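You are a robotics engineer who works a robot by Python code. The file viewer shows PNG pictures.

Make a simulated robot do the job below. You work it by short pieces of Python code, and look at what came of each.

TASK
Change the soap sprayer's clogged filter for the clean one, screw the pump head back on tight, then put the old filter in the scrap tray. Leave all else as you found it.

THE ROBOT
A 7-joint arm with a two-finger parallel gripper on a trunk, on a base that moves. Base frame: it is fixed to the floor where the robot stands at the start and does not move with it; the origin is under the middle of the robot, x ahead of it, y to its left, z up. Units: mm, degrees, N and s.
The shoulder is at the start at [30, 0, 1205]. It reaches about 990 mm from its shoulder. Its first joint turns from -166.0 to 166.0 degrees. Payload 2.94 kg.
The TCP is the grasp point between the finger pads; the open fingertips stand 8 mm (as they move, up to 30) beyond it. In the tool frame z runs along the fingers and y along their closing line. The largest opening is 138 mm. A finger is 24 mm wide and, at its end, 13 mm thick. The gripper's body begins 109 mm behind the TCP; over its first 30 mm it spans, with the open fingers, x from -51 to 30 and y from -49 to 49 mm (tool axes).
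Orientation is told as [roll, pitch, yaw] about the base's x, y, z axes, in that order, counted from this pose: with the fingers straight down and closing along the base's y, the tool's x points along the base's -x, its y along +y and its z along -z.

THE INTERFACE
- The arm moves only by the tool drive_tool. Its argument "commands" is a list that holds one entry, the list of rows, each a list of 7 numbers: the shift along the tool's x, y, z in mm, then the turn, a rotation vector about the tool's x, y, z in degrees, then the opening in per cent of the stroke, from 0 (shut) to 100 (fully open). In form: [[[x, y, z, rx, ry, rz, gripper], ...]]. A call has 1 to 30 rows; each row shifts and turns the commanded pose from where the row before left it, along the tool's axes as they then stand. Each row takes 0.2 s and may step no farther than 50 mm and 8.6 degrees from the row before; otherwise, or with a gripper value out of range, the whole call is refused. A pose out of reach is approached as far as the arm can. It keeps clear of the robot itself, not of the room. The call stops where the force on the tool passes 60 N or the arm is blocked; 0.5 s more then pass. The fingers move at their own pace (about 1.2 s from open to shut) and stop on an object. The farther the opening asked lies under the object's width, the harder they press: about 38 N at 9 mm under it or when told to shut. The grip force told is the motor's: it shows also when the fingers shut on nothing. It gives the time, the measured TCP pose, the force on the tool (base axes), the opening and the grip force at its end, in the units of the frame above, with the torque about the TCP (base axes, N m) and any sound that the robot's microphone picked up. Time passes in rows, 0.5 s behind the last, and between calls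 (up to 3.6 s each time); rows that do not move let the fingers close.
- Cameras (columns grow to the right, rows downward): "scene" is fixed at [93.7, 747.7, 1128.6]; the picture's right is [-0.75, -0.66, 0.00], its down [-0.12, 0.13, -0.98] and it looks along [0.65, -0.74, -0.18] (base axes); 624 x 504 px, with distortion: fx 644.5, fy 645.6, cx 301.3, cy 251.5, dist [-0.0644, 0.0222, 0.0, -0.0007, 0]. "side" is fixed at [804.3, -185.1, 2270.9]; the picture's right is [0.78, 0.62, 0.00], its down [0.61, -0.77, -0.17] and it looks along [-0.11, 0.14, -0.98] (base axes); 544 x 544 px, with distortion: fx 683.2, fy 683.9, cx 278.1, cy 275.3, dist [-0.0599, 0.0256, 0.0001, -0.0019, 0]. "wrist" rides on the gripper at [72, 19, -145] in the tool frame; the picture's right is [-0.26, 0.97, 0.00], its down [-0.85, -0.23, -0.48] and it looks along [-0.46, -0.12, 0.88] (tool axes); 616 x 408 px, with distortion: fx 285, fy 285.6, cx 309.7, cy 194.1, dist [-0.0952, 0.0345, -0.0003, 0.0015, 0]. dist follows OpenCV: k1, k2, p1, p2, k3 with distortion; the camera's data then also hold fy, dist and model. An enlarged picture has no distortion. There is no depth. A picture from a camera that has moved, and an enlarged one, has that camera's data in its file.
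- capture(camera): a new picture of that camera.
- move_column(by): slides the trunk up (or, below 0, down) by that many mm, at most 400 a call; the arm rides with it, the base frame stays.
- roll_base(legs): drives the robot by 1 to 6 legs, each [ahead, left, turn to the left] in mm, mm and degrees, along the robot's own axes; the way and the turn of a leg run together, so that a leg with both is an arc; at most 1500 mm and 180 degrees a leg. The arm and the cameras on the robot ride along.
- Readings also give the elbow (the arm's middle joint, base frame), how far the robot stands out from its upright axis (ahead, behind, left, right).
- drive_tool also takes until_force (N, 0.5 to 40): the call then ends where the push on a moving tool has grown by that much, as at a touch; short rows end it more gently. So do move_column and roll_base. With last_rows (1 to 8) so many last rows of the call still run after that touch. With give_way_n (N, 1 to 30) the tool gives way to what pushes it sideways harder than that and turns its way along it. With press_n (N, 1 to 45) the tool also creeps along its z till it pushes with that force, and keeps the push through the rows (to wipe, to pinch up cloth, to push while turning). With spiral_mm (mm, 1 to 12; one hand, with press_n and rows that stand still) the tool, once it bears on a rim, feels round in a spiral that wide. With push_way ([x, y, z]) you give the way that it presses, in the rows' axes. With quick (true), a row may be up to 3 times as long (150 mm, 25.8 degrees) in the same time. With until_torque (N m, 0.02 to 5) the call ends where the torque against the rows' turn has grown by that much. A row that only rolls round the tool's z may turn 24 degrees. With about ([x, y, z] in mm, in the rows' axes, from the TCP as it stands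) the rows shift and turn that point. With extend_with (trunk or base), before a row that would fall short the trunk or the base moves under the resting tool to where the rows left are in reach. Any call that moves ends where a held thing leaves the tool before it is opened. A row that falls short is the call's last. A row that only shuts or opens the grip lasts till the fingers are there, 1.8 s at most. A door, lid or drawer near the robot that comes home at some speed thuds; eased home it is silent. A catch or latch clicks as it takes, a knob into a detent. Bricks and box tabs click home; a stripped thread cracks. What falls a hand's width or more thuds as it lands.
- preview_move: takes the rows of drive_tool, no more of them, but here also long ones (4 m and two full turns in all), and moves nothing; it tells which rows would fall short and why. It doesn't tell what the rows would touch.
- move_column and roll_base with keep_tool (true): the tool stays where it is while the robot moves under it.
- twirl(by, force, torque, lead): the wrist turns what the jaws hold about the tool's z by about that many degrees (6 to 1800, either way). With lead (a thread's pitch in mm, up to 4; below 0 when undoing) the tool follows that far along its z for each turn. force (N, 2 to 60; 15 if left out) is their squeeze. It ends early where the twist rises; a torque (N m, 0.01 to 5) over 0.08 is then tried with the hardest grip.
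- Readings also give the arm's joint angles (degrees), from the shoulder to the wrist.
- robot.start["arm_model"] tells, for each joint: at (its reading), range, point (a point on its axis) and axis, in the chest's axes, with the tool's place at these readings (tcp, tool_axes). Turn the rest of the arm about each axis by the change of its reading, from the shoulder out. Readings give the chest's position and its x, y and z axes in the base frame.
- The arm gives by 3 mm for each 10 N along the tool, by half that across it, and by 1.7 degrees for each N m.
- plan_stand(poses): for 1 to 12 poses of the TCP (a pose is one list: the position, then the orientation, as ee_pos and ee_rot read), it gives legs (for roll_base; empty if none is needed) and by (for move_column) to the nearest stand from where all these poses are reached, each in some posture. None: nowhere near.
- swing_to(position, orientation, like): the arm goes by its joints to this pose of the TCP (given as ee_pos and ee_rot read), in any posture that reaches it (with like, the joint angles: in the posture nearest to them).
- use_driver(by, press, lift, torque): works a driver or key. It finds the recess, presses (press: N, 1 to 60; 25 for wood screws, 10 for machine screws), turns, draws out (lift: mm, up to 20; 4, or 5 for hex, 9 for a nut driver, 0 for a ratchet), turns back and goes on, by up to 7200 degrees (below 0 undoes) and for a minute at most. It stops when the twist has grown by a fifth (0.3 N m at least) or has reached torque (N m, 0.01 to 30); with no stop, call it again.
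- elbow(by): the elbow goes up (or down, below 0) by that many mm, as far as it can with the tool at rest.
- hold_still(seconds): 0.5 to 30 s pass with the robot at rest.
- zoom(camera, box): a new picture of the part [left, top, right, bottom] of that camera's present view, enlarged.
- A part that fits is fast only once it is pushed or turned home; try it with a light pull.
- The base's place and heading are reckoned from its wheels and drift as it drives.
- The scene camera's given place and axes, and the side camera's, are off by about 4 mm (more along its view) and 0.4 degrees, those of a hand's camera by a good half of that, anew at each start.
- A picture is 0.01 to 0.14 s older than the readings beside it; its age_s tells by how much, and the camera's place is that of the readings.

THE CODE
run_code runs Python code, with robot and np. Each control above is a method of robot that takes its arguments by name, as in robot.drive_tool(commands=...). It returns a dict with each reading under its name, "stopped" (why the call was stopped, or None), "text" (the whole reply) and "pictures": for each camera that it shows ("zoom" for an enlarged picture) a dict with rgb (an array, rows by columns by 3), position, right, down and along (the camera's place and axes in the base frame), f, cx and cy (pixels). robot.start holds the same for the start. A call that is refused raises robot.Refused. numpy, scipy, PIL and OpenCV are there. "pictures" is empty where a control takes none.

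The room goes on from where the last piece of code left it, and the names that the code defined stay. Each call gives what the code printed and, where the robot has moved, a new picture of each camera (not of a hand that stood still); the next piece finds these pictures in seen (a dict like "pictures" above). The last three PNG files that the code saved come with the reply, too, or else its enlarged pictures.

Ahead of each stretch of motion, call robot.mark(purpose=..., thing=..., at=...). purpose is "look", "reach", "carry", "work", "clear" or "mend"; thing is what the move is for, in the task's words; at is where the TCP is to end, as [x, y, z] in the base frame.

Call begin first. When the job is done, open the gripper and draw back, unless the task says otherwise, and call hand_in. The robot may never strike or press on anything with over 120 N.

Request:
begin()

```text
The code runs in /workdir/runs/start0.
time_s: 0.0
ee_pos: [405.0, 80.4, 1200.9]
ee_rot: [-0.1, 0.1, 0.0]
ft_force: [0.2, 0.3, 0.1]
wrist_torque: [0.0, 0.01, 0.03]
opening: 138.0
grip_force: 0.0
joint angles: [14.1, 1.7, 26.6, 109.1, -0.8, 69.4, 12.8]
elbow: [75.5, 5.6, 1564.2]
trunk travel left (down, up): [-425.0, 29.0]
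robot x, y, heading: [0.4, -2.1, -0.0]
stands out: [456.0, 283.0, 283.0, 283.0]
chest position: [0.0, -0.4, 1205.5]
chest axes: [[1.0, 0.0, 0.0], [0.0, 1.0, 0.0], [0.0, 0.0, 1.0]]
at 0 s; pictures: scene, wrist, side
```

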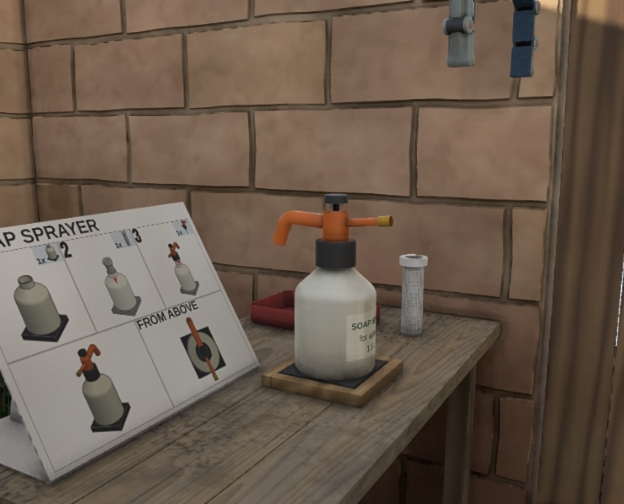

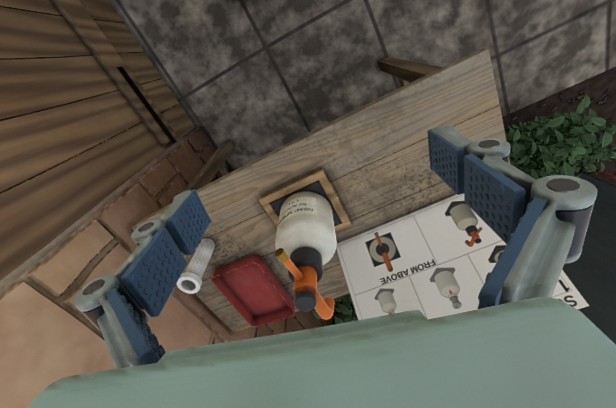

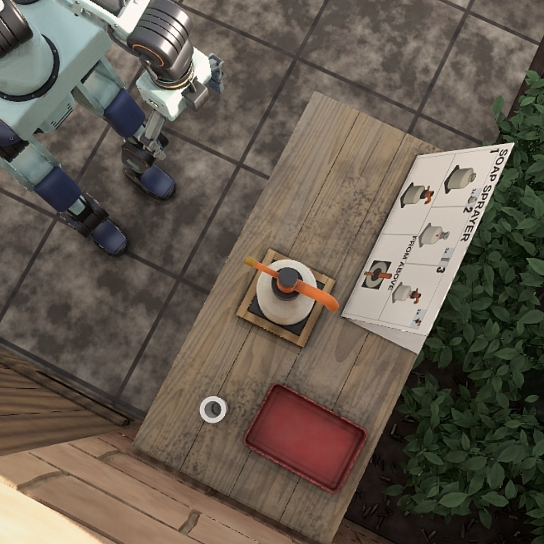

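```python
from PIL import Image
import cv2
print(robot.start.keys())
print(robot.start['text'])
print(robot.start['arm_model'])
for k,v in robot.start['pictures'].items():
    print(k,{a:b for a,b in v.items() if a!='rgb'})
def Z(cam,box,name=None):
    r=robot.zoom(camera=cam,box=box)
    p=r['pictures']['zoom']
    if name: Image.fromarray(p['rgb']).save(name)
    return p
z1=Z('scene',[0,190,270,490],'z1.png')
z2=Z('scene',[240,180,440,420],'z2.png')
z3=Z('side',[330,130,530,360],'z3.png')
print({a:b for a,b in z1.items() if a!='rgb'},z1['rgb'].shape)
```

```text
dict_keys(['stopped', 'text', 'time_s', 'ee_pos', 'ee_rot', 'ft_force', 'wrist_torque', 'opening', 'grip_force', 'joint angles', 'elbow', 'trunk travel left (down, up)', 'robot x, y, heading', 'stands out', 'chest position', 'chest axes', 'pictures', 'arm_model'])
time_s: 0.0
ee_pos: [405.0, 80.4, 1200.9]
ee_rot: [-0.1, 0.1, 0.0]
ft_force: [0.2, 0.3, 0.1]
wrist_torque: [0.0, 0.01, 0.03]
opening: 138.0
grip_force: 0.0
joint angles: [14.1, 1.7, 26.6, 109.1, -0.8, 69.4, 12.8]
elbow: [75.5, 5.6, 1564.2]
trunk travel left (down, up): [-425.0, 29.0]
robot x, y, heading: [0.4, -2.1, -0.0]
stands out: [456.0, 283.0, 283.0, 283.0]
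chest position: [0.0, -0.4, 1205.5]
chest axes: [[1.0, 0.0, 0.0], [0.0, 1.0, 0.0], [0.0, 0.0, 1.0]]
{'at': [14.06, 1.72, 26.63, 109.06, -0.82, 69.41, 12.85], 'range': [[-164.0, 164.0], [-84.0, 118.0], [-147.0, 147.0], [2.0, 147.0], [-164.0, 164.0], [-115.0, 115.0], [-172.0, 172.0]], 'point': [[30.0, 0.0, -140.0], [30.0, 0.0, 0.0], [33.2, -0.8, 108.0], [73.9, 4.8, 358.9], [187.9, 30.3, 351.5], [405.1, 79.9, 267.8], [405.1, 79.9, 197.8]], 'axis': [[0.0, 0.0, -1.0], [0.2429, 0.9701, 0.0], [0.0292, -0.0073, 0.9995], [-0.2175, 0.976, 0.0135], [0.9126, 0.2082, -0.3518], [-0.2224, 0.9749, 0.0], [-0.0001, 0.0, -1.0]], 'slides': [False, False, False, False, False, False, False], 'tcp': [405.1, 79.9, -4.2], 'tool_axes': [[-1.0, 0.0, 0.0001], [0.0, 1.0, 0.0], [-0.0001, 0.0, -1.0]]}
scene {'position': array([  93.7,  747.7, 1128.6]), 'right': array([-0.7469, -0.6649,  0.    ]), 'down': array([-0.1175,  0.132 , -0.9843]), 'along': array([ 0.6545, -0.7351, -0.1768]), 'f': 644.5, 'cx': 301.3, 'cy': 251.5, 'fy': 645.6, 'dist': array([-0.0644,  0.0222,  0.    , -0.0007,  0.    ]), 'model': 'radial', 'age_s': 0.028}
wrist {'position': array([ 333.9,  100.3, 1346.7]), 'right': array([0.262 , 0.9651, 0.0015]), 'down': array([ 0.849 , -0.2313,  0.475 ]), 'along': array([ 0.4588, -0.1232, -0.8799]), 'f': 285.0, 'cx': 309.7, 'cy': 194.1, 'fy': 285.6, 'dist': array([-0.0952,  0.0345, -0.0003,  0.0015,  0.    ]), 'model': 'radial', 'age_s': 0.021}
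side {'position': array([ 804.3, -185.1, 2270.9]), 'right': array([0.7835, 0.6214, 0.    ]), 'down': array([ 0.6121, -0.7717, -0.1728]), 'along': array([-0.1074,  0.1354, -0.985 ]), 'f': 683.2, 'cx': 278.1, 'cy': 275.3, 'fy': 683.9, 'dist': array([-0.0599,  0.0256,  0.0001, -0.0019,  0.    ]), 'model': 'radial', 'age_s': 0.031}
{'position': array([  93.7,  747.7, 1128.6]), 'right': array([-0.7469, -0.6649,  0.    ]), 'down': array([-0.1175,  0.132 , -0.9843]), 'along': array([ 0.6545, -0.7351, -0.1768]), 'f': 1062.4, 'cx': 546.7, 'cy': 102.4, 'age_s': 0.028} (503, 624, 3)
at 0 s; pictures: z1.png, z2.png, z3.png
```

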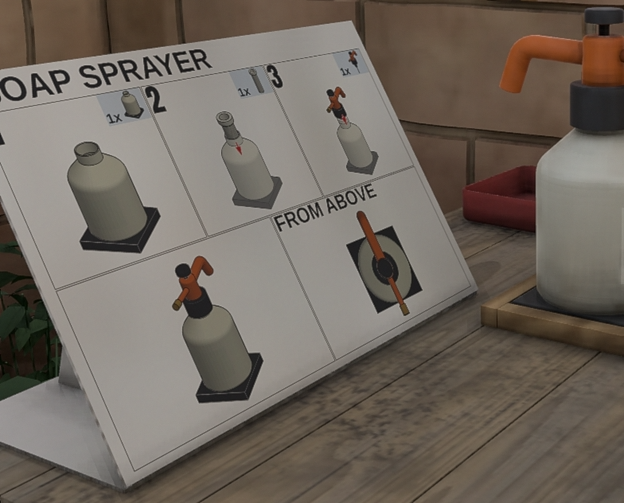

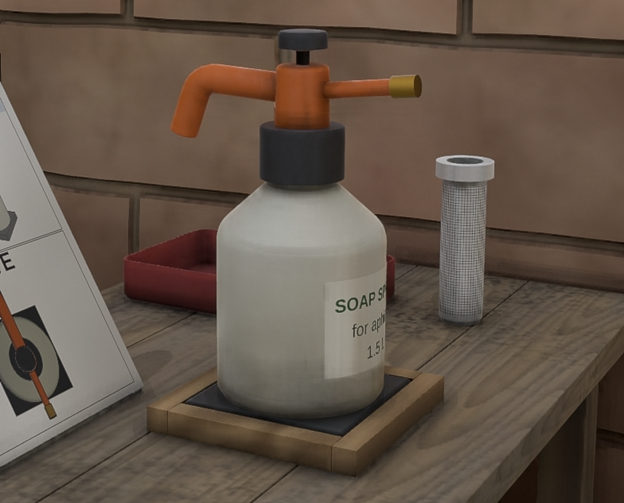

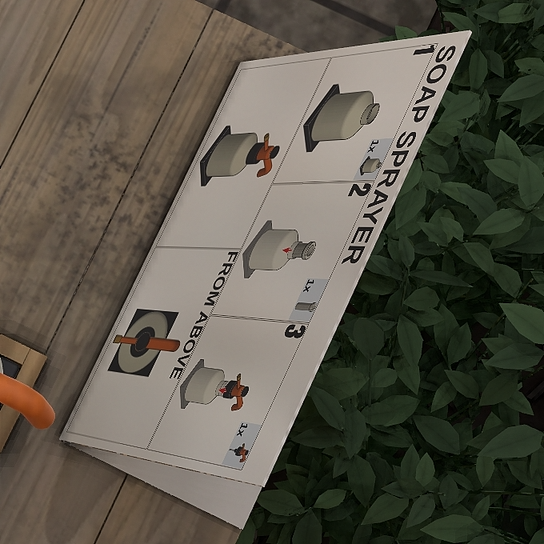

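```python
z4=Z('scene',[80,215,215,324],'z1.png')
z5=Z('scene',[270,185,400,290],'z2.png')
z6=Z('side',[230,230,350,350],'z3.png')
for z in (z2,z4,z5,z6): print({a:b for a,b in z.items() if a!='rgb'},z['rgb'].shape)
```

```text
{'position': array([  93.7,  747.7, 1128.6]), 'right': array([-0.7469, -0.6649,  0.    ]), 'down': array([-0.1175,  0.132 , -0.9843]), 'along': array([ 0.6545, -0.7351, -0.1768]), 'f': 1344.1, 'cx': 230.2, 'cy': 149.4, 'age_s': 0.028} (503, 624, 3)
{'position': array([  93.7,  747.7, 1128.6]), 'right': array([-0.7469, -0.6649,  0.    ]), 'down': array([-0.1175,  0.132 , -0.9843]), 'along': array([ 0.6545, -0.7351, -0.1768]), 'f': 2944.4, 'cx': 1018.7, 'cy': 168.6, 'age_s': 0.028} (503, 624, 3)
{'position': array([  93.7,  747.7, 1128.6]), 'right': array([-0.7469, -0.6649,  0.    ]), 'down': array([-0.1175,  0.132 , -0.9843]), 'along': array([ 0.6545, -0.7351, -0.1768]), 'f': 3087.0, 'cx': 149.9, 'cy': 318.5, 'age_s': 0.028} (503, 624, 3)
{'position': array([ 804.3, -185.1, 2270.9]), 'right': array([0.7835, 0.6214, 0.    ]), 'down': array([ 0.6121, -0.7717, -0.1728]), 'along': array([-0.1074,  0.1354, -0.985 ]), 'f': 3093.4, 'cx': 217.7, 'cy': 205.1, 'age_s': 0.031} (544, 544, 3)
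at 0 s; pictures: z1.png, z2.png, z3.png
```

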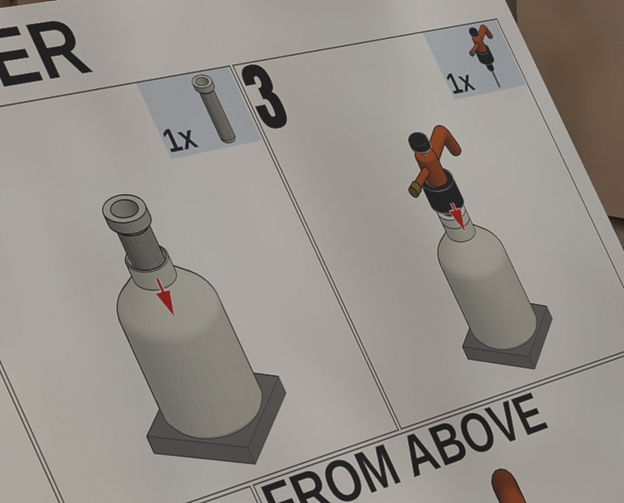

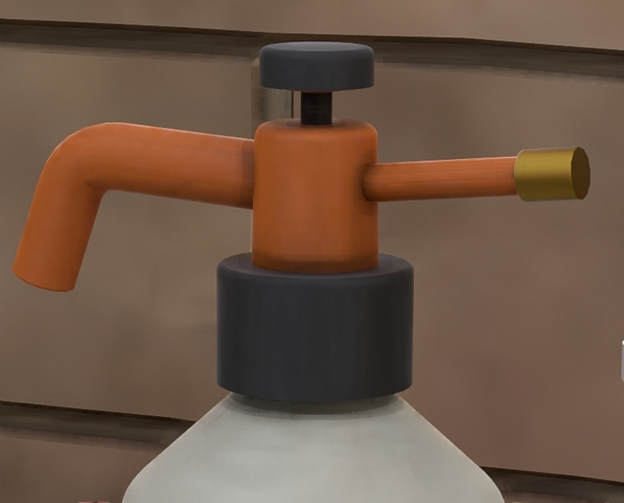

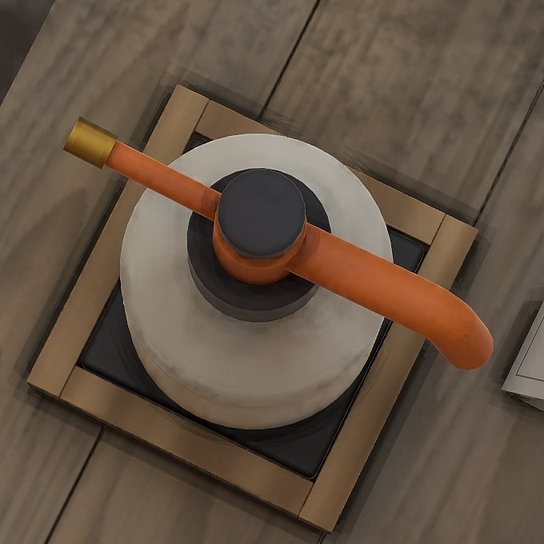

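```python
z7=Z('scene',[355,245,475,342],'z1.png')
z8=Z('side',[180,330,380,530],'z2.png')
z9=Z('wrist',[160,160,400,340],'z3.png')
for z in (z7,z8,z9): print({a:b for a,b in z.items() if a!='rgb'},z['rgb'].shape)
```

```text
{'position': array([  93.7,  747.7, 1128.6]), 'right': array([-0.7469, -0.6649,  0.    ]), 'down': array([-0.1175,  0.132 , -0.9843]), 'along': array([ 0.6545, -0.7351, -0.1768]), 'f': 3321.0, 'cx': -277.0, 'cy': 34.0, 'age_s': 0.028} (503, 624, 3)
{'position': array([ 804.3, -185.1, 2270.9]), 'right': array([0.7835, 0.6214, 0.    ]), 'down': array([ 0.6121, -0.7717, -0.1728]), 'along': array([-0.1074,  0.1354, -0.985 ]), 'f': 1838.2, 'cx': 266.0, 'cy': -147.3, 'age_s': 0.031} (544, 544, 3)
{'position': array([ 333.9,  100.3, 1346.7]), 'right': array([0.262 , 0.9651, 0.0015]), 'down': array([ 0.849 , -0.2313,  0.475 ]), 'along': array([ 0.4588, -0.1232, -0.8799]), 'f': 623.6, 'cx': 378.2, 'cy': 76.3, 'age_s': 0.021} (411, 616, 3)
at 0 s; pictures: z1.png, z2.png, z3.png
```

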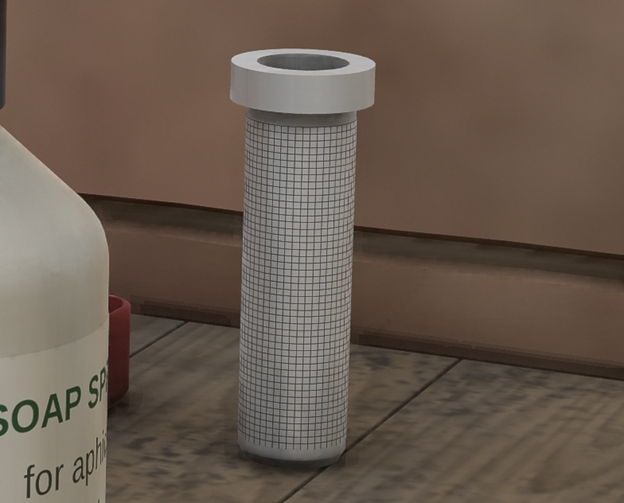

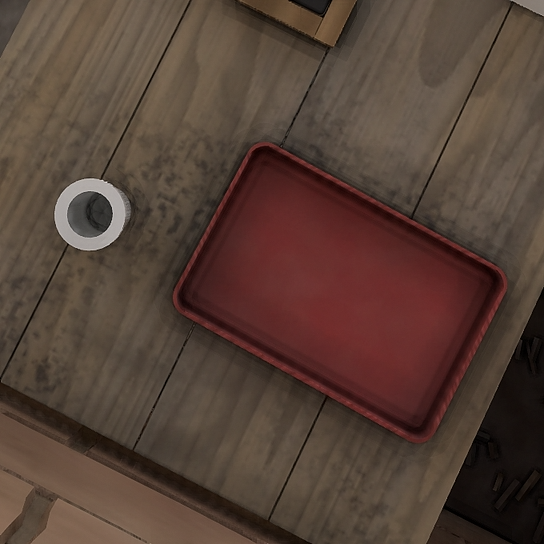

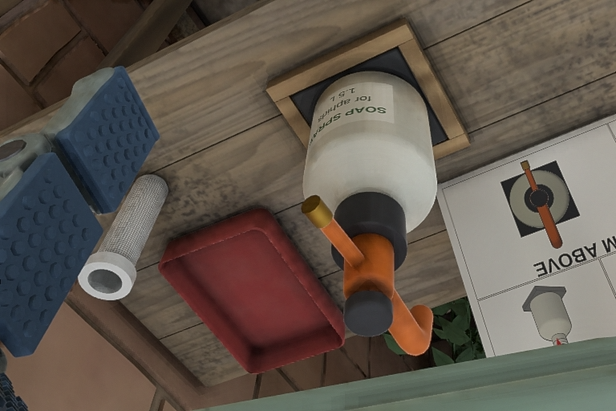

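```python
np.set_printoptions(precision=1,suppress=True,linewidth=150)
def ray(p,u,v):
    if 'dist' in p:
        K=np.array([[p['f'],0,p['cx']],[0,p['fy'],p['cy']],[0,0,1.]])
        x,y=cv2.undistortPoints(np.array([[[u,v]]],float),K,np.array(p['dist'],float))[0,0]
    else:
        x=(u-p['cx'])/p['f'];y=(v-p['cy'])/p['f']
    d=p['along']+x*p['right']+y*p['down']
    return np.array(p['position'],float),d/np.linalg.norm(d)
def tri(*obs):
    A=np.zeros((3,3));b=np.zeros(3);R=[]
    for p,u,v in obs:
        o,d=ray(p,u,v);M=np.eye(3)-np.outer(d,d);A+=M;b+=M@o;R.append((o,M))
    X=np.linalg.solve(A,b)
    return X,[round(float(np.linalg.norm(M@(X-o))),1) for o,M in R]
def onz(p,u,v,z):
    o,d=ray(p,u,v);return o+d*(z-o[2])/d[2]
def proj(p,X):
    X=np.array(X,float)-p['position']
    x=X@p['right']/(X@p['along']);y=X@p['down']/(X@p['along'])
    if 'dist' in p:
        k1,k2,p1,p2,k3=p['dist'];r2=x*x+y*y;s=1+k1*r2+k2*r2*r2+k3*r2**3
        x,y=x*s+2*p1*x*y+p2*(r2+2*x*x),y*s+p1*(r2+2*y*y)+2*p2*x*y
        return np.array([p['f']*x+p['cx'],p['fy']*y+p['cy']])
    return np.array([p['f']*x+p['cx'],p['f']*y+p['cy']])
def onaxis(p,u,v,xy):
    o,d=ray(p,u,v);t=((np.array(xy[:2])-o[:2])@d[:2])/(d[:2]@d[:2]);return o+t*d
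def scale(p,X): return ((np.array(X)-p['position'])@p['along'])/p['f']
knob,e=tri((z5,317,50),(z6,261.5,211),(z9,368,314));print('knob',knob,e)
print(tri((z5,317,50),(z6,261.5,211)))
noz,e=tri((z5,581,173),(z6,71,134),(z9,311,204));print('noz',noz,e)
ft,e=tri((z7,303,62),(z8,90,214),(z9,105,280));print('filter top',ft,e)
print(tri((z7,303,62),(z8,90,214)))
s=scale(z5,knob);print('knob d',115*s,'body d',124*s,'collar d',196*s)
for n,(u,v) in dict(knobtop=(317,50),knobbot=(317,82),bodytop=(316,126),collartop=(315,265),collarbot=(315,386),noz=(370,180)).items(): print(n,onaxis(z5,u,v,knob))
s=scale(z7,ft);print('flange d',145*s,'tube d',112*s,'hole',92*s)
for n,(u,v) in dict(top=(303,62),flb=(303,99),bot=(291,450)).items(): print(n,onaxis(z7,u,v,ft))
for a,b in [((z2,148,405),(z6,478,230)),((z2,357,452),(z6,178,85))]: print(tri(a,b))
print(tri((z2,444,378),(z6,27,382)))
print('handle end',tri((z5,43,280),(z6,468,350)))
```

```text
knob [ 686.    -2.6 1037.2] [6.5, 3.9, 5.1]
(array([ 688.7,   -4.5, 1041.2]), [4.0, 4.0])
noz [ 601.2  -21.8 1006. ] [5.1, 4.1, 3.8]
filter top [ 722.1 -284.3  901.3] [6.5, 2.9, 5.1]
(array([ 724.3, -284.6,  904.6]), [3.9, 3.9])
knob d 35.59008990918326 body d 38.37540129338021 collar d 60.65789236695582
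knobtop [ 689.8    0.5 1041.5]
knobbot [ 689.7    0.4 1031.6]
bodytop [ 689.9    0.5 1017.9]
collartop [689.8   0.4 974.2]
collarbot [689.5   0.2 935.5]
noz [ 676.5   -9.9 1001.1]
flange d 52.836505118824334 tube d 40.81164533316087 hole 33.52385152366785
top [ 726.9 -281.4  904.5]
flb [ 726.5 -281.6  890.8]
bot [ 726.8 -281.4  757.5]
(array([751.5,  93. , 773.6]), [3.7, 3.7])
(array([590.5,  57.9, 771.9]), [3.2, 3.2])
(array([ 625.5, -103.3,  771.8]), [3.7, 3.7])
handle end (array([787.3,  15.3, 960.1]), [4.4, 4.4])
at 0 s; pictures: none, as the robot has not moved
```

```python
def crop(p,box,k,name):
    im=Image.fromarray(p['rgb']).crop(box);im=im.resize((im.width*k,im.height*k),Image.BICUBIC);im.save(name)
a=Z('scene',[160,212,204,248],'z1.png')
b=Z('side',[385,275,435,335],'z2.png')
c=Z('scene',[158,235,214,300],'z3.png')
print(a['f'],b['f'],c['f'])
```

```text
8992.8 6174.1 4981.7
at 0 s; pictures: z1.png, z2.png, z3.png
```

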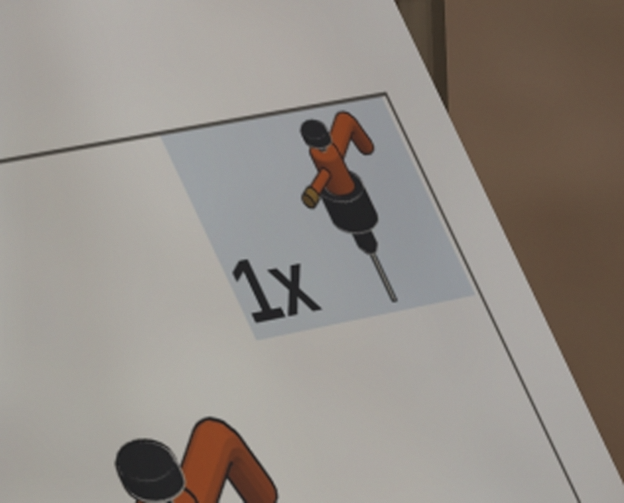

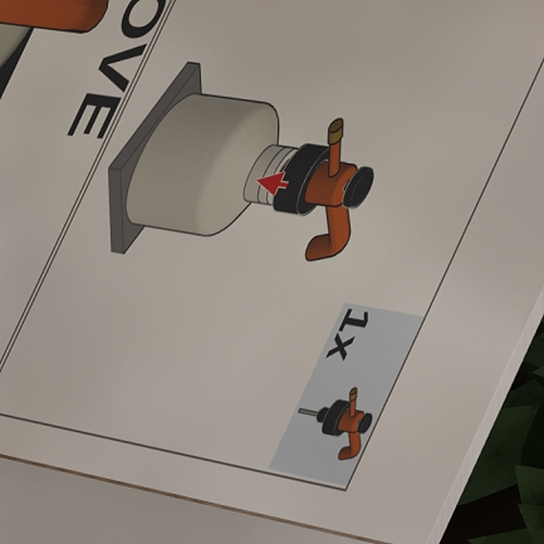

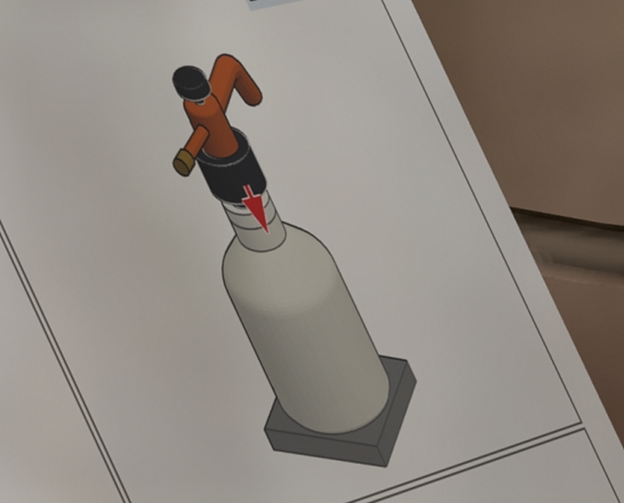

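```python
S=robot.start['pictures']
sd,sc,wr=S['side'],S['scene'],S['wrist']
zt=755
for n,(u,v) in dict(t_nearleft=(315,92),t_nearright=(134,447),t_farright=(335,537),t_far=(418,355),card_nl=(418,154),card_nr=(342,316),card_fr=(417,353),wall1=(134,455),wall2=(290,544)).items(): print(n,onz(sd,u,v,zt))
for n,(u,v) in dict(a=(256,138),b=(512,270),c=(428,448),d=(168,305)).items(): print('tray',n,onz(z8,u,v,zt+33))
print('card top right',tri((sc,185,203),(sd,427,335)))
print('card bottom right',tri((sc,260,367),(sd,342,316),(wr,337,243)))
print('card bottom left',tri((sc,51,480),(sd,418,154)))
print('table corner',tri((sc,500,322),(sd,134,447)))
print('tray corner',tri((z2,128,258),(z8,506,274),(z9,343,345)))
from scipy.spatial.transform import Rotation as Rot
from scipy.optimize import least_squares
AM=robot.start['arm_model']
R0=np.diag([-1.,1,-1])
def rpy2R(r): return Rot.from_euler('xyz',r,degrees=True).as_matrix()@R0
def R2rpy(R): return Rot.from_matrix(R@R0.T).as_euler('xyz',degrees=True)
def fk(q,full=False):
    R=np.eye(3);t=np.zeros(3);pts=[]
    for i in range(7):
        a=np.array(AM['axis'][i]);a=a/np.linalg.norm(a);p=np.array(AM['point'][i])
        pts.append(R@p+t)
        Ri=Rot.from_rotvec(a*np.radians(q[i]-AM['at'][i])).as_matrix()
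        t=R@(p-Ri@p)+t;R=R@Ri
    P=R@np.array(AM['tcp'])+t;RR=R@np.array(AM['tool_axes']).T
    return (P,RR,pts) if full else (P,RR)
print(fk(robot.start['joint angles']))
print(fk([0,0,0,0,0,0,0],True))
help(robot.drive_tool)
```

```text
t_nearleft [433.4 423.9 755. ]
t_nearright [ 629.1 -466.6  755. ]
t_farright [1085.4 -343.9  755. ]
t_far [993.4  75.7 755. ]
card_nl [716.7 451.9 755. ]
card_nr [808.   39.7 755. ]
card_fr [989.   77.9 755. ]
wall1 [ 640.  -479.5  755. ]
wall2 [1019.  -414.4  755. ]
tray a [ 779.9 -167.2  788. ]
tray b [1001.8 -122.3  788. ]
tray c [1032.1 -270.2  788. ]
tray d [ 806.4 -311.5  788. ]
card top right (array([ 953.4,   72.2, 1017.3]), [2.2, 2.2])
card bottom right (array([807.3,  44.3, 753.8]), [4.3, 4.4, 5.6])
card bottom left (array([718.5, 451.8, 761.2]), [2.7, 2.7])
table corner (array([ 629.6, -466.3,  755.5]), [0.5, 0.5])
tray corner (array([ 999.8, -126.6,  794.7]), [3.7, 1.5, 2.6])
(array([405. ,  79.5,  -4.3]), array([[-1.,  0., -0.],
       [ 0.,  1.,  0.],
       [ 0.,  0., -1.]]))
(array([ 30. ,   0. , 981.9]), array([[ 1.,  0.,  0.],
       [-0.,  1., -0.],
       [-0.,  0.,  1.]]), [array([  30.,    0., -140.]), array([30.,  0., -0.]), array([ 30.1,   0. , 108.1]), array([ 64.3,   0. , 360. ]), array([ 30.1,  -0. , 471.9]), array([ 30.1,   0. , 709.9]), array([ 30.1,   0. , 779.9])])
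Help on function call in module __main__:

call(**given)
at 0 s; pictures: none, as the robot has not moved
```

```python
TH=np.radians(12.4);U=np.array([np.cos(TH),np.sin(TH),0]);V=np.array([-np.sin(TH),np.cos(TH),0]);O=np.array([629.,-466.5,0]);ZZ=np.array([0,0,1.])
def T(u,v,z): return O+u*U+v*V+z*ZZ
def toT(P): d=np.array(P)-O;return np.array([d@U,d@V,d[2]])
def Rz(a): return Rot.from_euler('z',a,degrees=True).as_matrix()
def Ry(a): return Rot.from_euler('y',a,degrees=True).as_matrix()
def ori(az,lean,roll=0): # tool leans so that fingers point towards azimuth az by lean deg; roll about own axis (as yaw)
    return Rz(az)@Ry(-lean)@Rz(roll)@R0
lim=np.array(AM['range'])
def jac(q):
    R=np.eye(3);t=np.zeros(3);ax=[];pt=[]
    for i in range(7):
        a=np.array(AM['axis'][i]);a=a/np.linalg.norm(a);p=np.array(AM['point'][i])
        pt.append(R@p+t);ax.append(R@a)
        Ri=Rot.from_rotvec(a*np.radians(q[i]-AM['at'][i])).as_matrix()
        t=R@(p-Ri@p)+t;R=R@Ri
    P=R@np.array(AM['tcp'])+t;RR=R@np.array(AM['tool_axes']).T
    J=np.array([np.r_[np.cross(a,P-p)/300,a] for a,p in zip(ax,pt)]).T
    return P,RR,J,pt
def ik(P,R,q,chest,it=25):
    q=np.array(q,float);P=np.array(P)-chest
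    for k in range(it):
        p,r,J,pt=jac(q)
        e=np.r_[(P-p)/300,Rot.from_matrix(R@r.T).as_rotvec()]
        if np.linalg.norm(e)<1e-4: break
        dq=J.T@np.linalg.solve(J@J.T+1e-4*np.eye(6),e)
        q=np.clip(q+np.degrees(dq)*min(1,0.3/np.abs(dq).max()),lim[:,0],lim[:,1])
    return q,np.linalg.norm(e[:3])*300,np.degrees(np.linalg.norm(e[3:])),pt[3]+chest
def track(keys,q,chest,n=12):
    p,r=fk(q);p=p+chest
    for name,P,R in keys:
        rv=Rot.from_matrix(R@r.T).as_rotvec();we=0
        for s in np.linspace(0,1,n+1)[1:]:
            q,e1,e2,el=ik(p+s*(P-p),Rot.from_rotvec(s*rv).as_matrix()@r,q,chest);we=max(we,e1,e2)
        print(f'{name:12s}',q.round(0),'err',round(we,1),'elbow',el.round(0));p,r=P,R
    return q
B=np.array([686,-3,0.])
keys=[('top',B+965*ZZ,ori(0,0,11)),('up',B+1060*ZZ,ori(0,0,30)),('preside',B+990*ZZ-70*Rz(38)[:,0],ori(38,65)),('side',B+955*ZZ,ori(38,70)),('lift',B+1085*ZZ,ori(38,70)),
('lay',T(150,660,790),ori(38,-28)),('up',T(150,600,1000),ori(20,-10)),('old',B+975*ZZ,ori(0,0,11)),('oldup',B+1135*ZZ,ori(0,0,11)),('E',T(70,270,915),ori(0,0,11)),('clean',T(130,158,915),ori(0,0,11)),
('pickold',T(70,270,885),ori(12,-40)),('tray',T(265,186,790),ori(12,50))]
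for ch in ([170,-20,1105],[150,0,1205],[150,0,1105]):
    print(ch);track(keys,robot.start['joint angles'],np.array(ch,float))
print(robot.plan_stand(poses=[list(map(float,np.r_[P,R2rpy(R)])) for n,P,R in keys[:1]+keys[2:]])['text'])
```

```text
[170, -20, 1105]
top          [ 16.  27.  23. 101. -12.  55.   1.] err 0.0 elbow [ 386.  -59. 1412.]
up           [ 20.  21.  28.  93. -11.  68. -19.] err 0.0 elbow [ 353.  -59. 1430.]
preside      [  71.   25.   37.  142.   93.   48. -163.] err 0.0 elbow [ 278. -183. 1418.]
side         [  38.   34.   12.  137.  111.   60. -172.] err 1.6 elbow [ 385. -155. 1385.]
lift         [  39.   11.   14.  137.  100.   57. -146.] err 0.0 elbow [ 282.  -76. 1453.]
lay          [-34.  63.  -7.  70.   2.  75. -10.] err 0.0 elbow [ 481.  164. 1239.]
up           [-30.  29. -12.  90.   6.  72.  -4.] err 0.0 elbow [ 380.   75. 1404.]
old          [-16.  25. -17. 101.   9.  56. -16.] err 0.0 elbow [ 379.   20. 1417.]
oldup        [-17.  17. -19.  84.   6.  79. -14.] err 0.0 elbow [ 336.    9. 1439.]
E            [  4.  29. -21. 107.  14.  46. -43.] err 0.0 elbow [ 401.  -47. 1404.]
clean        [ 14.  45. -20.  79.  16.  59. -48.] err 0.0 elbow [ 464. -100. 1339.]
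pickold      [ -2.  60. -25.  69.   2.  90. -32.] err 0.0 elbow [ 527.  -26. 1259.]
tray         [  66.   75.   51.   95.   32.   -6. -103.] err 0.0 elbow [ 369. -331. 1176.]
[150, 0, 1205]
top          [ 15.  39.  20. 100. -18.  44.   2.] err 0.0 elbow [ 424.  -54. 1466.]
up           [ 21.  31.  28.  97. -17.  56. -18.] err 0.0 elbow [ 382.  -61. 1499.]
preside      [ 98.  79.  65. 134. -15.   2. -85.] err 0.0 elbow [ 163. -357. 1257.]
side         [ 88.  92.  63. 127. -18.  -5. -88.] err 0.0 elbow [ 224. -358. 1178.]
lift         [ 90.  74.  77. 133.  -7.  -2. -78.] err 0.0 elbow [ 213. -348. 1298.]
lay          [-36.  77. -16.  60.  12.  72. -16.] err 0.0 elbow [ 477.  201. 1253.]
up           [-34.  40. -23.  92.  15.  61. -14.] err 0.0 elbow [ 399.  133. 1460.]
old          [-18.  38. -24. 100.  21.  46. -27.] err 0.0 elbow [ 420.   63. 1468.]
oldup        [-22.  26. -29.  91.  13.  66. -22.] err 0.0 elbow [ 356.   52. 1516.]
E            [  5.  44. -23. 103.  25.  38. -53.] err 0.0 elbow [ 450.  -37. 1442.]
clean        [ 14.  58. -23.  73.  24.  54. -53.] err 0.0 elbow [ 489.  -93. 1368.]
pickold      [ -0.  76. -31.  56.  11.  88. -34.] err 0.0 elbow [ 536.  -15. 1266.]
tray         [  62.   90.   50.   80.   31.   -2. -111.] err 0.0 elbow [ 370. -307. 1182.]
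[150, 0, 1105]
top          [ 17.  29.  22.  97. -13.  56.  -1.] err 0.0 elbow [ 379.  -47. 1403.]
up           [ 21.  24.  28.  89. -12.  70. -21.] err 0.0 elbow [ 349.  -48. 1421.]
preside      [  85.   36.   54.  137.   84.   35. -158.] err 0.0 elbow [ 226. -224. 1385.]
side         [  56.   39.   31.  132.  105.   48. -172.] err 1.6 elbow [ 335. -199. 1364.]
lift         [  61.   16.   36.  132.   95.   51. -145.] err 0.0 elbow [ 260. -103. 1442.]
lay          [-29.  64.  -3.  67.  -2.  77. -10.] err 0.0 elbow [ 476.  164. 1233.]
up           [-23.  30.  -7.  87.   3.  73.  -4.] err 0.0 elbow [ 377.   80. 1398.]
old          [ -9.  28. -12.  96.   6.  57. -16.] err 0.0 elbow [ 375.   22. 1409.]
oldup        [ -9.  20. -13.  80.   4.  81. -15.] err 0.0 elbow [ 336.   17. 1431.]
E            [ 11.  32. -15. 101.  11.  48. -42.] err 0.0 elbow [ 392.  -49. 1394.]
clean        [ 19.  48. -14.  71.  12.  62. -46.] err 0.0 elbow [ 451. -104. 1320.]
pickold      [  3.  63. -21.  60.  -1.  94. -31.] err 0.0 elbow [ 514.  -32. 1240.]
tray         [ 62.  74.  48.  89.  27.  -0. -95.] err 0.0 elbow [ 367. -300. 1180.]
legs: [[225.0, 0.0, 0.0]]
by: -100.0
at 0 s; pictures: scene, wrist, side
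```

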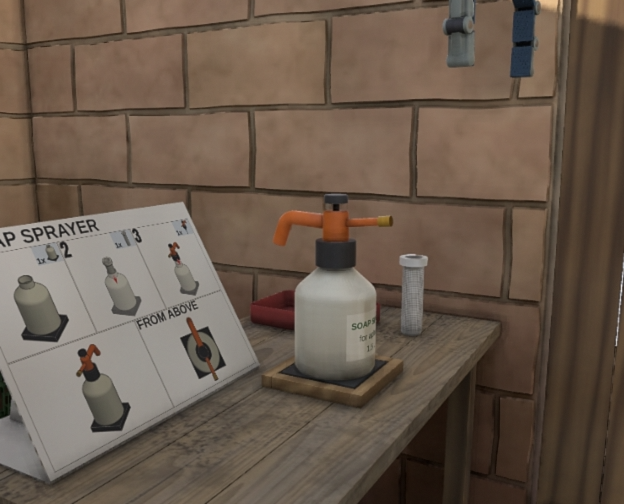

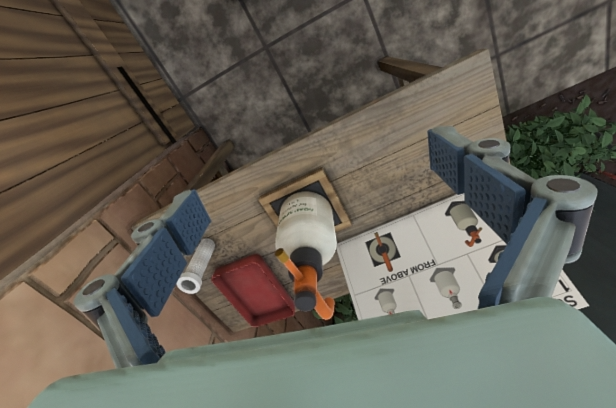

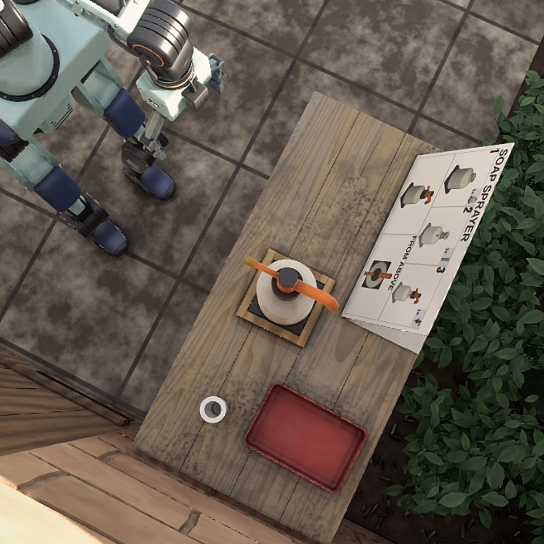

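```python
def keyset(az,al):
    n=Rz(az)[:,0];zt_=ori(az,al)[:,2]
    return [('top',B+965*ZZ,ori(0,0,11)),('top2',B+965*ZZ,ori(0,0,165)),('up',B+1050*ZZ,ori(0,0,165)),('preside',B+955*ZZ-100*zt_,ori(az,al)),('side',B+955*ZZ,ori(az,al)),('lift',B+1085*ZZ,ori(az,al)),
('lay',T(140,700,790),ori(102,al-100)),('up',T(150,620,1000),ori(102,-10)),('old',B+975*ZZ,ori(0,0,102)),('oldup',B+1135*ZZ,ori(0,0,102)),('E',T(70,270,915),ori(0,0,60)),('clean',T(130,158,915),ori(0,0,60)),
('pickold',T(70,270,885),ori(12,-40)),('tray',T(265,186,790),ori(12,50))]
for ch in ([150,-20,1205],[160,-20,1125]):
  for az,al in ((75,60),(90,60)):
    print(ch,az,al);track(keyset(az,al),robot.start['joint angles'],np.array(ch,float))
```

```text
[150, -20, 1205] 75 60
top          [ 13.  39.  20. 100. -18.  44.   5.] err 0.0 elbow [ 426.  -66. 1466.]
top2         [  36.   51.   54.  100.  -49.   56. -127.] err 0.0 elbow [ 433. -169. 1416.]
up           [  40.   44.   61.   97.  -42.   64. -131.] err 0.0 elbow [ 402. -165. 1451.]
preside      [  75.   70.   59.   98.    3.   54. -109.] err 0.0 elbow [ 298. -344. 1314.]
side         [  66.   75.   57.  101.    3.   41. -109.] err 0.0 elbow [ 347. -332. 1281.]
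lift         [  71.   61.   66.  104.    9.   47. -100.] err 0.0 elbow [ 316. -314. 1367.]
lay          [-48.  76.  -1.  68. -33.  66. -32.] err 0.0 elbow [ 418.  247. 1260.]
up           [-19.  35.  11.  99. -20.  52. -60.] err 0.0 elbow [ 399.   64. 1481.]
old          [  9.  37.  15. 100. -12.  45. -90.] err 0.0 elbow [ 421.  -50. 1473.]
oldup        [ 11.  24.  18.  91.  -8.  66. -94.] err 0.0 elbow [ 356.  -45. 1520.]
E            [ 23.  41.   3. 104.  -4.  35. -77.] err 0.0 elbow [ 422. -119. 1455.]
clean        [ 28.  55.   4.  75.  -4.  50. -84.] err 0.0 elbow [ 457. -166. 1386.]
pickold      [  4.  72. -15.  58.  -2.  87. -25.] err 0.0 elbow [ 531.  -56. 1284.]
tray         [ 61.  89.  49.  82.   0.  -5. -78.] err 0.0 elbow [ 379. -322. 1190.]
[150, -20, 1205] 90 60
top          [ 13.  39.  20. 100. -18.  44.   5.] err 0.0 elbow [ 426.  -66. 1466.]
top2         [  36.   51.   54.  100.  -49.   56. -127.] err 0.0 elbow [ 433. -169. 1416.]
up           [  40.   44.   61.   97.  -42.   64. -131.] err 0.0 elbow [ 402. -165. 1451.]
preside      [  63.   74.   57.   78.   -0.   73. -112.] err 0.0 elbow [ 366. -319. 1288.]
side         [  58.   77.   56.   87.   -1.   59. -112.] err 0.0 elbow [ 390. -307. 1268.]
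lift         [  62.   64.   63.   90.    5.   65. -104.] err 0.0 elbow [ 363. -298. 1347.]
lay          [-45.  76.   4.  68. -39.  68. -29.] err 0.0 elbow [ 431.  235. 1259.]
up           [-14.  36.  18.  99. -25.  53. -56.] err 0.0 elbow [ 407.   48. 1478.]
old          [ 14.  38.  21. 100. -18.  45. -86.] err 0.0 elbow [ 422.  -68. 1470.]
oldup        [ 17.  25.  26.  91. -12.  66. -91.] err 0.0 elbow [ 357.  -60. 1518.]
E            [ 27.  41.   9. 104. -11.  35. -72.] err 0.0 elbow [ 416. -136. 1453.]
clean        [ 32.  55.  10.  75. -11.  50. -79.] err 0.0 elbow [ 450. -181. 1384.]
pickold      [  7.  71.  -9.  58.  -7.  87. -22.] err 0.0 elbow [ 528.  -71. 1287.]
tray         [ 60.  88.  48.  82.  -9.  -5. -68.] err 0.0 elbow [ 381. -320. 1193.]
[160, -20, 1125] 75 60
top          [ 15.  30.  22. 100. -14.  53.   2.] err 0.0 elbow [ 393.  -62. 1422.]
top2         [  38.   41.   57.  100.  -39.   61. -133.] err 0.0 elbow [ 404. -153. 1384.]
up           [  41.   35.   62.   94.  -33.   71. -138.] err 0.0 elbow [ 376. -143. 1410.]
preside      [  76.   56.   58.  100.   16.   59. -112.] err 0.0 elbow [ 295. -312. 1311.]
side         [  67.   61.   57.  105.   16.   45. -112.] err 0.0 elbow [ 341. -307. 1284.]
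lift         [  72.   47.   66.  104.   22.   55. -103.] err 0.0 elbow [ 304. -271. 1359.]
lay          [-42.  65.  10.  77. -42.  73. -28.] err 0.0 elbow [ 438.  213. 1247.]
up           [-11.  28.  23.  97. -23.  62. -59.] err 0.0 elbow [ 382.   30. 1428.]
old          [ 16.  29.  23.  99. -13.  54. -89.] err 0.0 elbow [ 388.  -62. 1425.]
oldup        [ 17.  20.  25.  85.  -9.  77. -93.] err 0.0 elbow [ 341.  -51. 1452.]
E            [ 29.  31.  10. 106.  -8.  44. -74.] err 0.0 elbow [ 382. -118. 1416.]
clean        [ 32.  46.   9.  77.  -8.  57. -81.] err 0.0 elbow [ 433. -167. 1349.]
pickold      [  7.  61.  -9.  65.  -9.  91. -23.] err 0.0 elbow [ 518.  -68. 1270.]
tray         [ 62.  76.  48.  92.   1.  -5. -71.] err 0.0 elbow [ 378. -322. 1189.]
[160, -20, 1125] 90 60
top          [ 15.  30.  22. 100. -14.  53.   2.] err 0.0 elbow [ 393.  -62. 1422.]
top2         [  38.   41.   57.  100.  -39.   61. -133.] err 0.0 elbow [ 404. -153. 1384.]
up           [  41.   35.   62.   94.  -33.   71. -138.] err 0.0 elbow [ 376. -143. 1410.]
preside      [  63.   62.   55.   81.    9.   77. -113.] err 0.0 elbow [ 362. -300. 1275.]
side         [  59.   64.   55.   92.   10.   62. -113.] err 0.0 elbow [ 384. -292. 1264.]
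lift         [  62.   52.   62.   90.   15.   71. -105.] err 0.0 elbow [ 353. -268. 1332.]
lay          [-41.  65.  12.  77. -44.  74. -27.] err 0.0 elbow [ 443.  208. 1246.]
up           [ -9.  29.  26.  97. -24.  63. -58.] err 0.0 elbow [ 385.   25. 1426.]
old          [ 18.  29.  26.  99. -15.  55. -88.] err 0.0 elbow [ 389.  -68. 1423.]
oldup        [ 20.  21.  29.  85. -10.  77. -92.] err 0.0 elbow [ 341.  -56. 1451.]
E            [ 31.  31.  13. 106. -10.  44. -73.] err 0.0 elbow [ 379. -124. 1415.]
clean        [ 34.  47.  12.  77. -10.  57. -80.] err 0.0 elbow [ 430. -172. 1348.]
pickold      [  9.  61.  -6.  65. -11.  91. -22.] err 0.0 elbow [ 517.  -74. 1270.]
tray         [ 62.  76.  47.  92.  -2.  -5. -67.] err 0.0 elbow [ 379. -322. 1190.]
at 0 s; pictures: none, as the robot has not moved
```

```python
from scipy.spatial.transform import Slerp
from scipy.interpolate import PchipInterpolator
last=robot.start
def pose(r=None):
    r=r or last
    return np.array(r['ee_pos'],float),rpy2R(r['ee_rot'])
def show(r):
    print('t',r['time_s'],'pos',r['ee_pos'],'rot',r['ee_rot'],'F',r['ft_force'],'T',r['wrist_torque'],'open',r['opening'],'gf',r['grip_force'],'q',r['joint angles'],'stopped',r['stopped'])
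    known=('time_s','ee_pos','ee_rot','ft_force','wrist_torque','opening','grip_force','joint angles','elbow','trunk travel','robot x','stands out','chest')
    for l in r['text'].splitlines():
        if not l.startswith(known): print('  >',l)
def to_rows(poses,start=None):
    p,r=start or pose();rows=[]
    for P,R,g in poses:
        rows.append([float(x) for x in np.r_[r.T@(P-p),Rot.from_matrix(r.T@R).as_rotvec(degrees=True),np.clip(g,0,100)]]);p,r=P,R
    return rows
def path(keys,g0,step=40,ang=8,start=None,ease=True):
    # keys: (P,R,grip%) ; smooth path from the present pose
    p,r=start or pose()
    Ps=[p]+[np.array(k[0],float) for k in keys];Rs=[r]+[k[1] for k in keys];G=[g0]+[k[2] for k in keys]
    d=[max(np.linalg.norm(Ps[i+1]-Ps[i])/step,np.degrees(Rot.from_matrix(Rs[i].T@Rs[i+1]).magnitude())/ang,1e-3) for i in range(len(keys))]
    t=np.r_[0,np.cumsum(d)]
    f=PchipInterpolator(t,np.array(Ps)) if len(keys)>1 else (lambda x:Ps[0]+(Ps[1]-Ps[0])*x/t[-1])
    sl=Slerp(t,Rot.from_matrix(np.array(Rs)))
    n=max(1,int(np.ceil(t[-1]+(1 if ease else 0))))
    while True:
        w=np.ones(n)
        if ease and n>2: w[0]=w[-1]=.5
        s=np.minimum(np.cumsum(w)/w.sum()*t[-1],t[-1])
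        out=[(f(x),sl(x).as_matrix(),np.interp(x,t,G)) for x in s]
        rows=to_rows(out,(p,r));a=np.array(rows)
        if np.linalg.norm(a[:,:3],axis=1).max()<49.5 and np.linalg.norm(a[:,3:6],axis=1).max()<8.55: return rows
        n+=1
log=[]
def drive(rows,**k):
    global last
    last=robot.drive_tool(commands=[rows],**k);show(last);log.append(last);return last
def pct(mm): return mm/138*100
robot.mark(purpose='reach',thing='pump head',at=[686,-3,965])
last=robot.roll_base(legs=[[160,-20,0]]);show(last);print(last['robot x, y, heading'],last['chest position'],last['pictures'].keys())
```

```text
t 1.7 pos [563.2, 61.6, 1200.1] rot [-0.1, 0.1, 0.0] F [0.1, 0.5, 0.1] T [0.01, 0.03, 0.0] open 138.0 gf 0.1 q [14.1, 1.7, 26.6, 109.1, -0.8, 69.4, 12.8] stopped None
[160.8, -19.5, 0.0] [158.4, -20.5, 1205.6] dict_keys([])
at 2 s; pictures: scene, wrist, side
```

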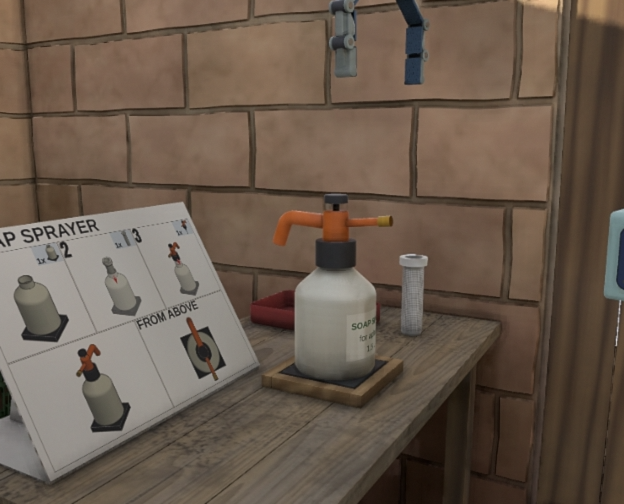

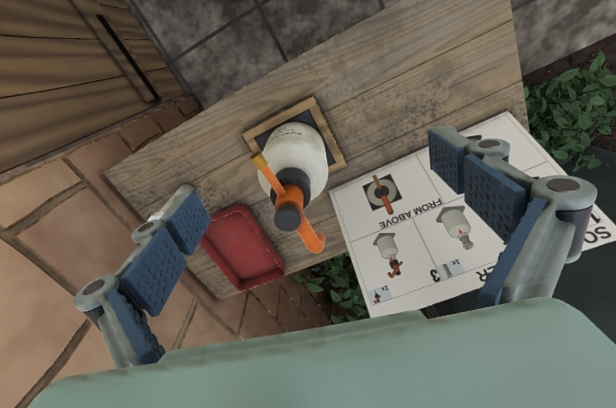

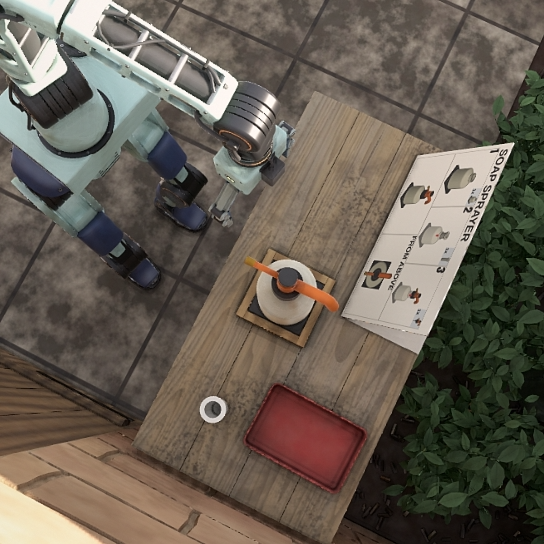

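```python
P1=last
s1=Z('scene',[315,0,445,100],'z1.png')
w1=Z('wrist',[230,135,380,260],'z2.png')
w1f=Z('wrist',[130,105,530,300],'z3.png')
p,r=pose()
for y in (-69,69): 
  for x in (-12,12): print(x,y,proj(s1,p+r@[x,y,8]),proj(w1f,p+r@[x,y,8]))
print(proj(w1,knob))
```

```text
-12 -69 [440.4 435.4] [135.3 230.1]
12 -69 [514.7 430.9] [111.3 183.6]
-12 69 [138.7 405.6] [452.6 155.1]
12 69 [216.7 400. ] [448.4  98.3]
[252.6 283.9]
at 2 s; pictures: z1.png, z2.png, z3.png
```

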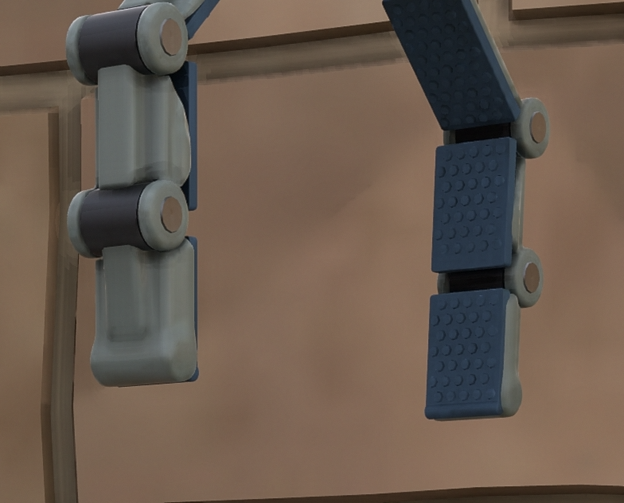

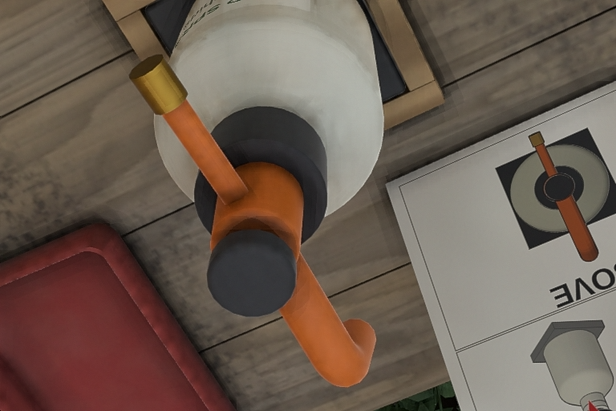

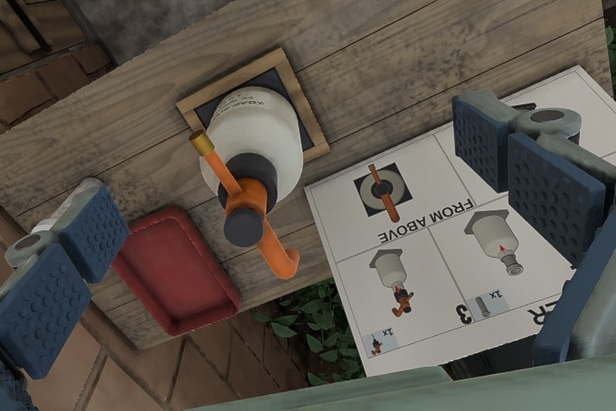

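```python
print(tri((w1,251,273),(z9,368,314)), tri((w1,251,273),(z5,317-14,50+17)))
keys=[([640,25,1150],ori(0,0,-85),pct(115)),([686,-3,1065],ori(0,0,-163),pct(90))]
rows=path(keys,100);print(len(rows))
print(robot.preview_move(commands=[rows])['text'])
```

```text
(array([ 683.5,   -2.3, 1032.7]), [0.5, 0.5]) (array([ 688. ,    0.5, 1034.5]), [5.9, 5.9])
22
every row is in reach
at 2 s; pictures: scene, wrist, side
```

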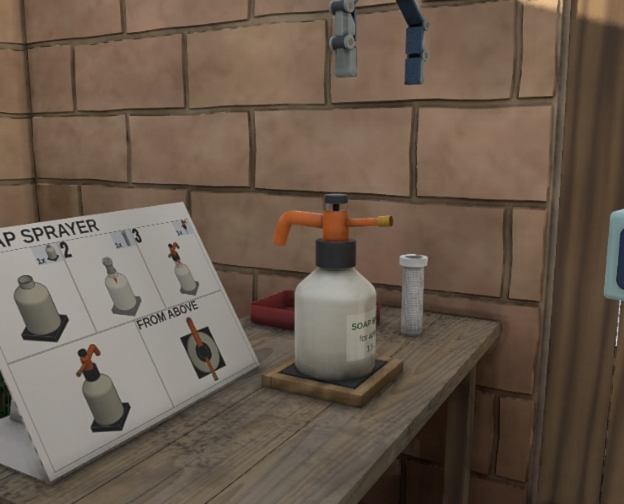

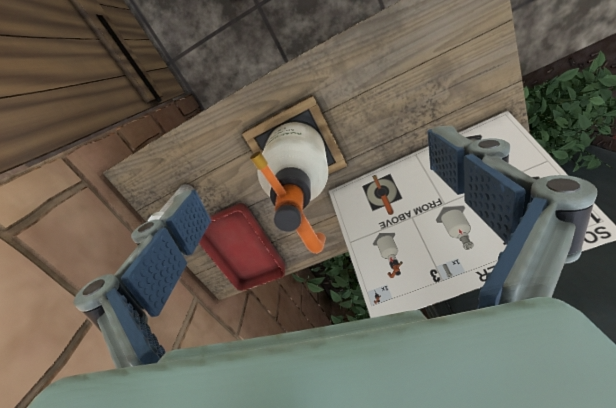

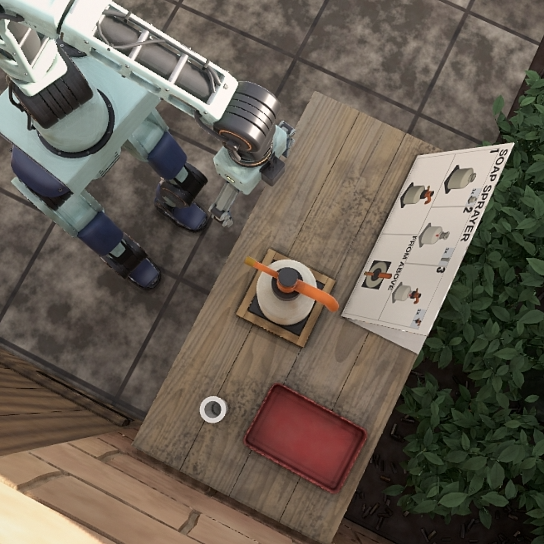

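```python
keys=[([640,25,1150],ori(0,0,-85),pct(115)),([685,-2,1065],ori(0,0,-163),pct(90))]
drive(path(keys,100));P2=last
s2=Z('scene',[270,130,400,290],'z2.png')
w2=Z('wrist',[210,110,410,290],'z1.png')
```

```text
t 7.0 pos [686.2, -3.7, 1064.2] rot [0.0, -0.1, -163.2] F [0.8, 0.4, 0.4] T [-0.01, -0.03, 0.0] open 90.0 gf 0.1 q [-1.2, 26.7, 1.0, 98.6, -0.5, 54.7, 165.5] stopped None
  > joints allow a turn about the tool's z of: [50.0, -360.0]
at 7 s; pictures: scene, wrist, side, z2.png, z1.png
```

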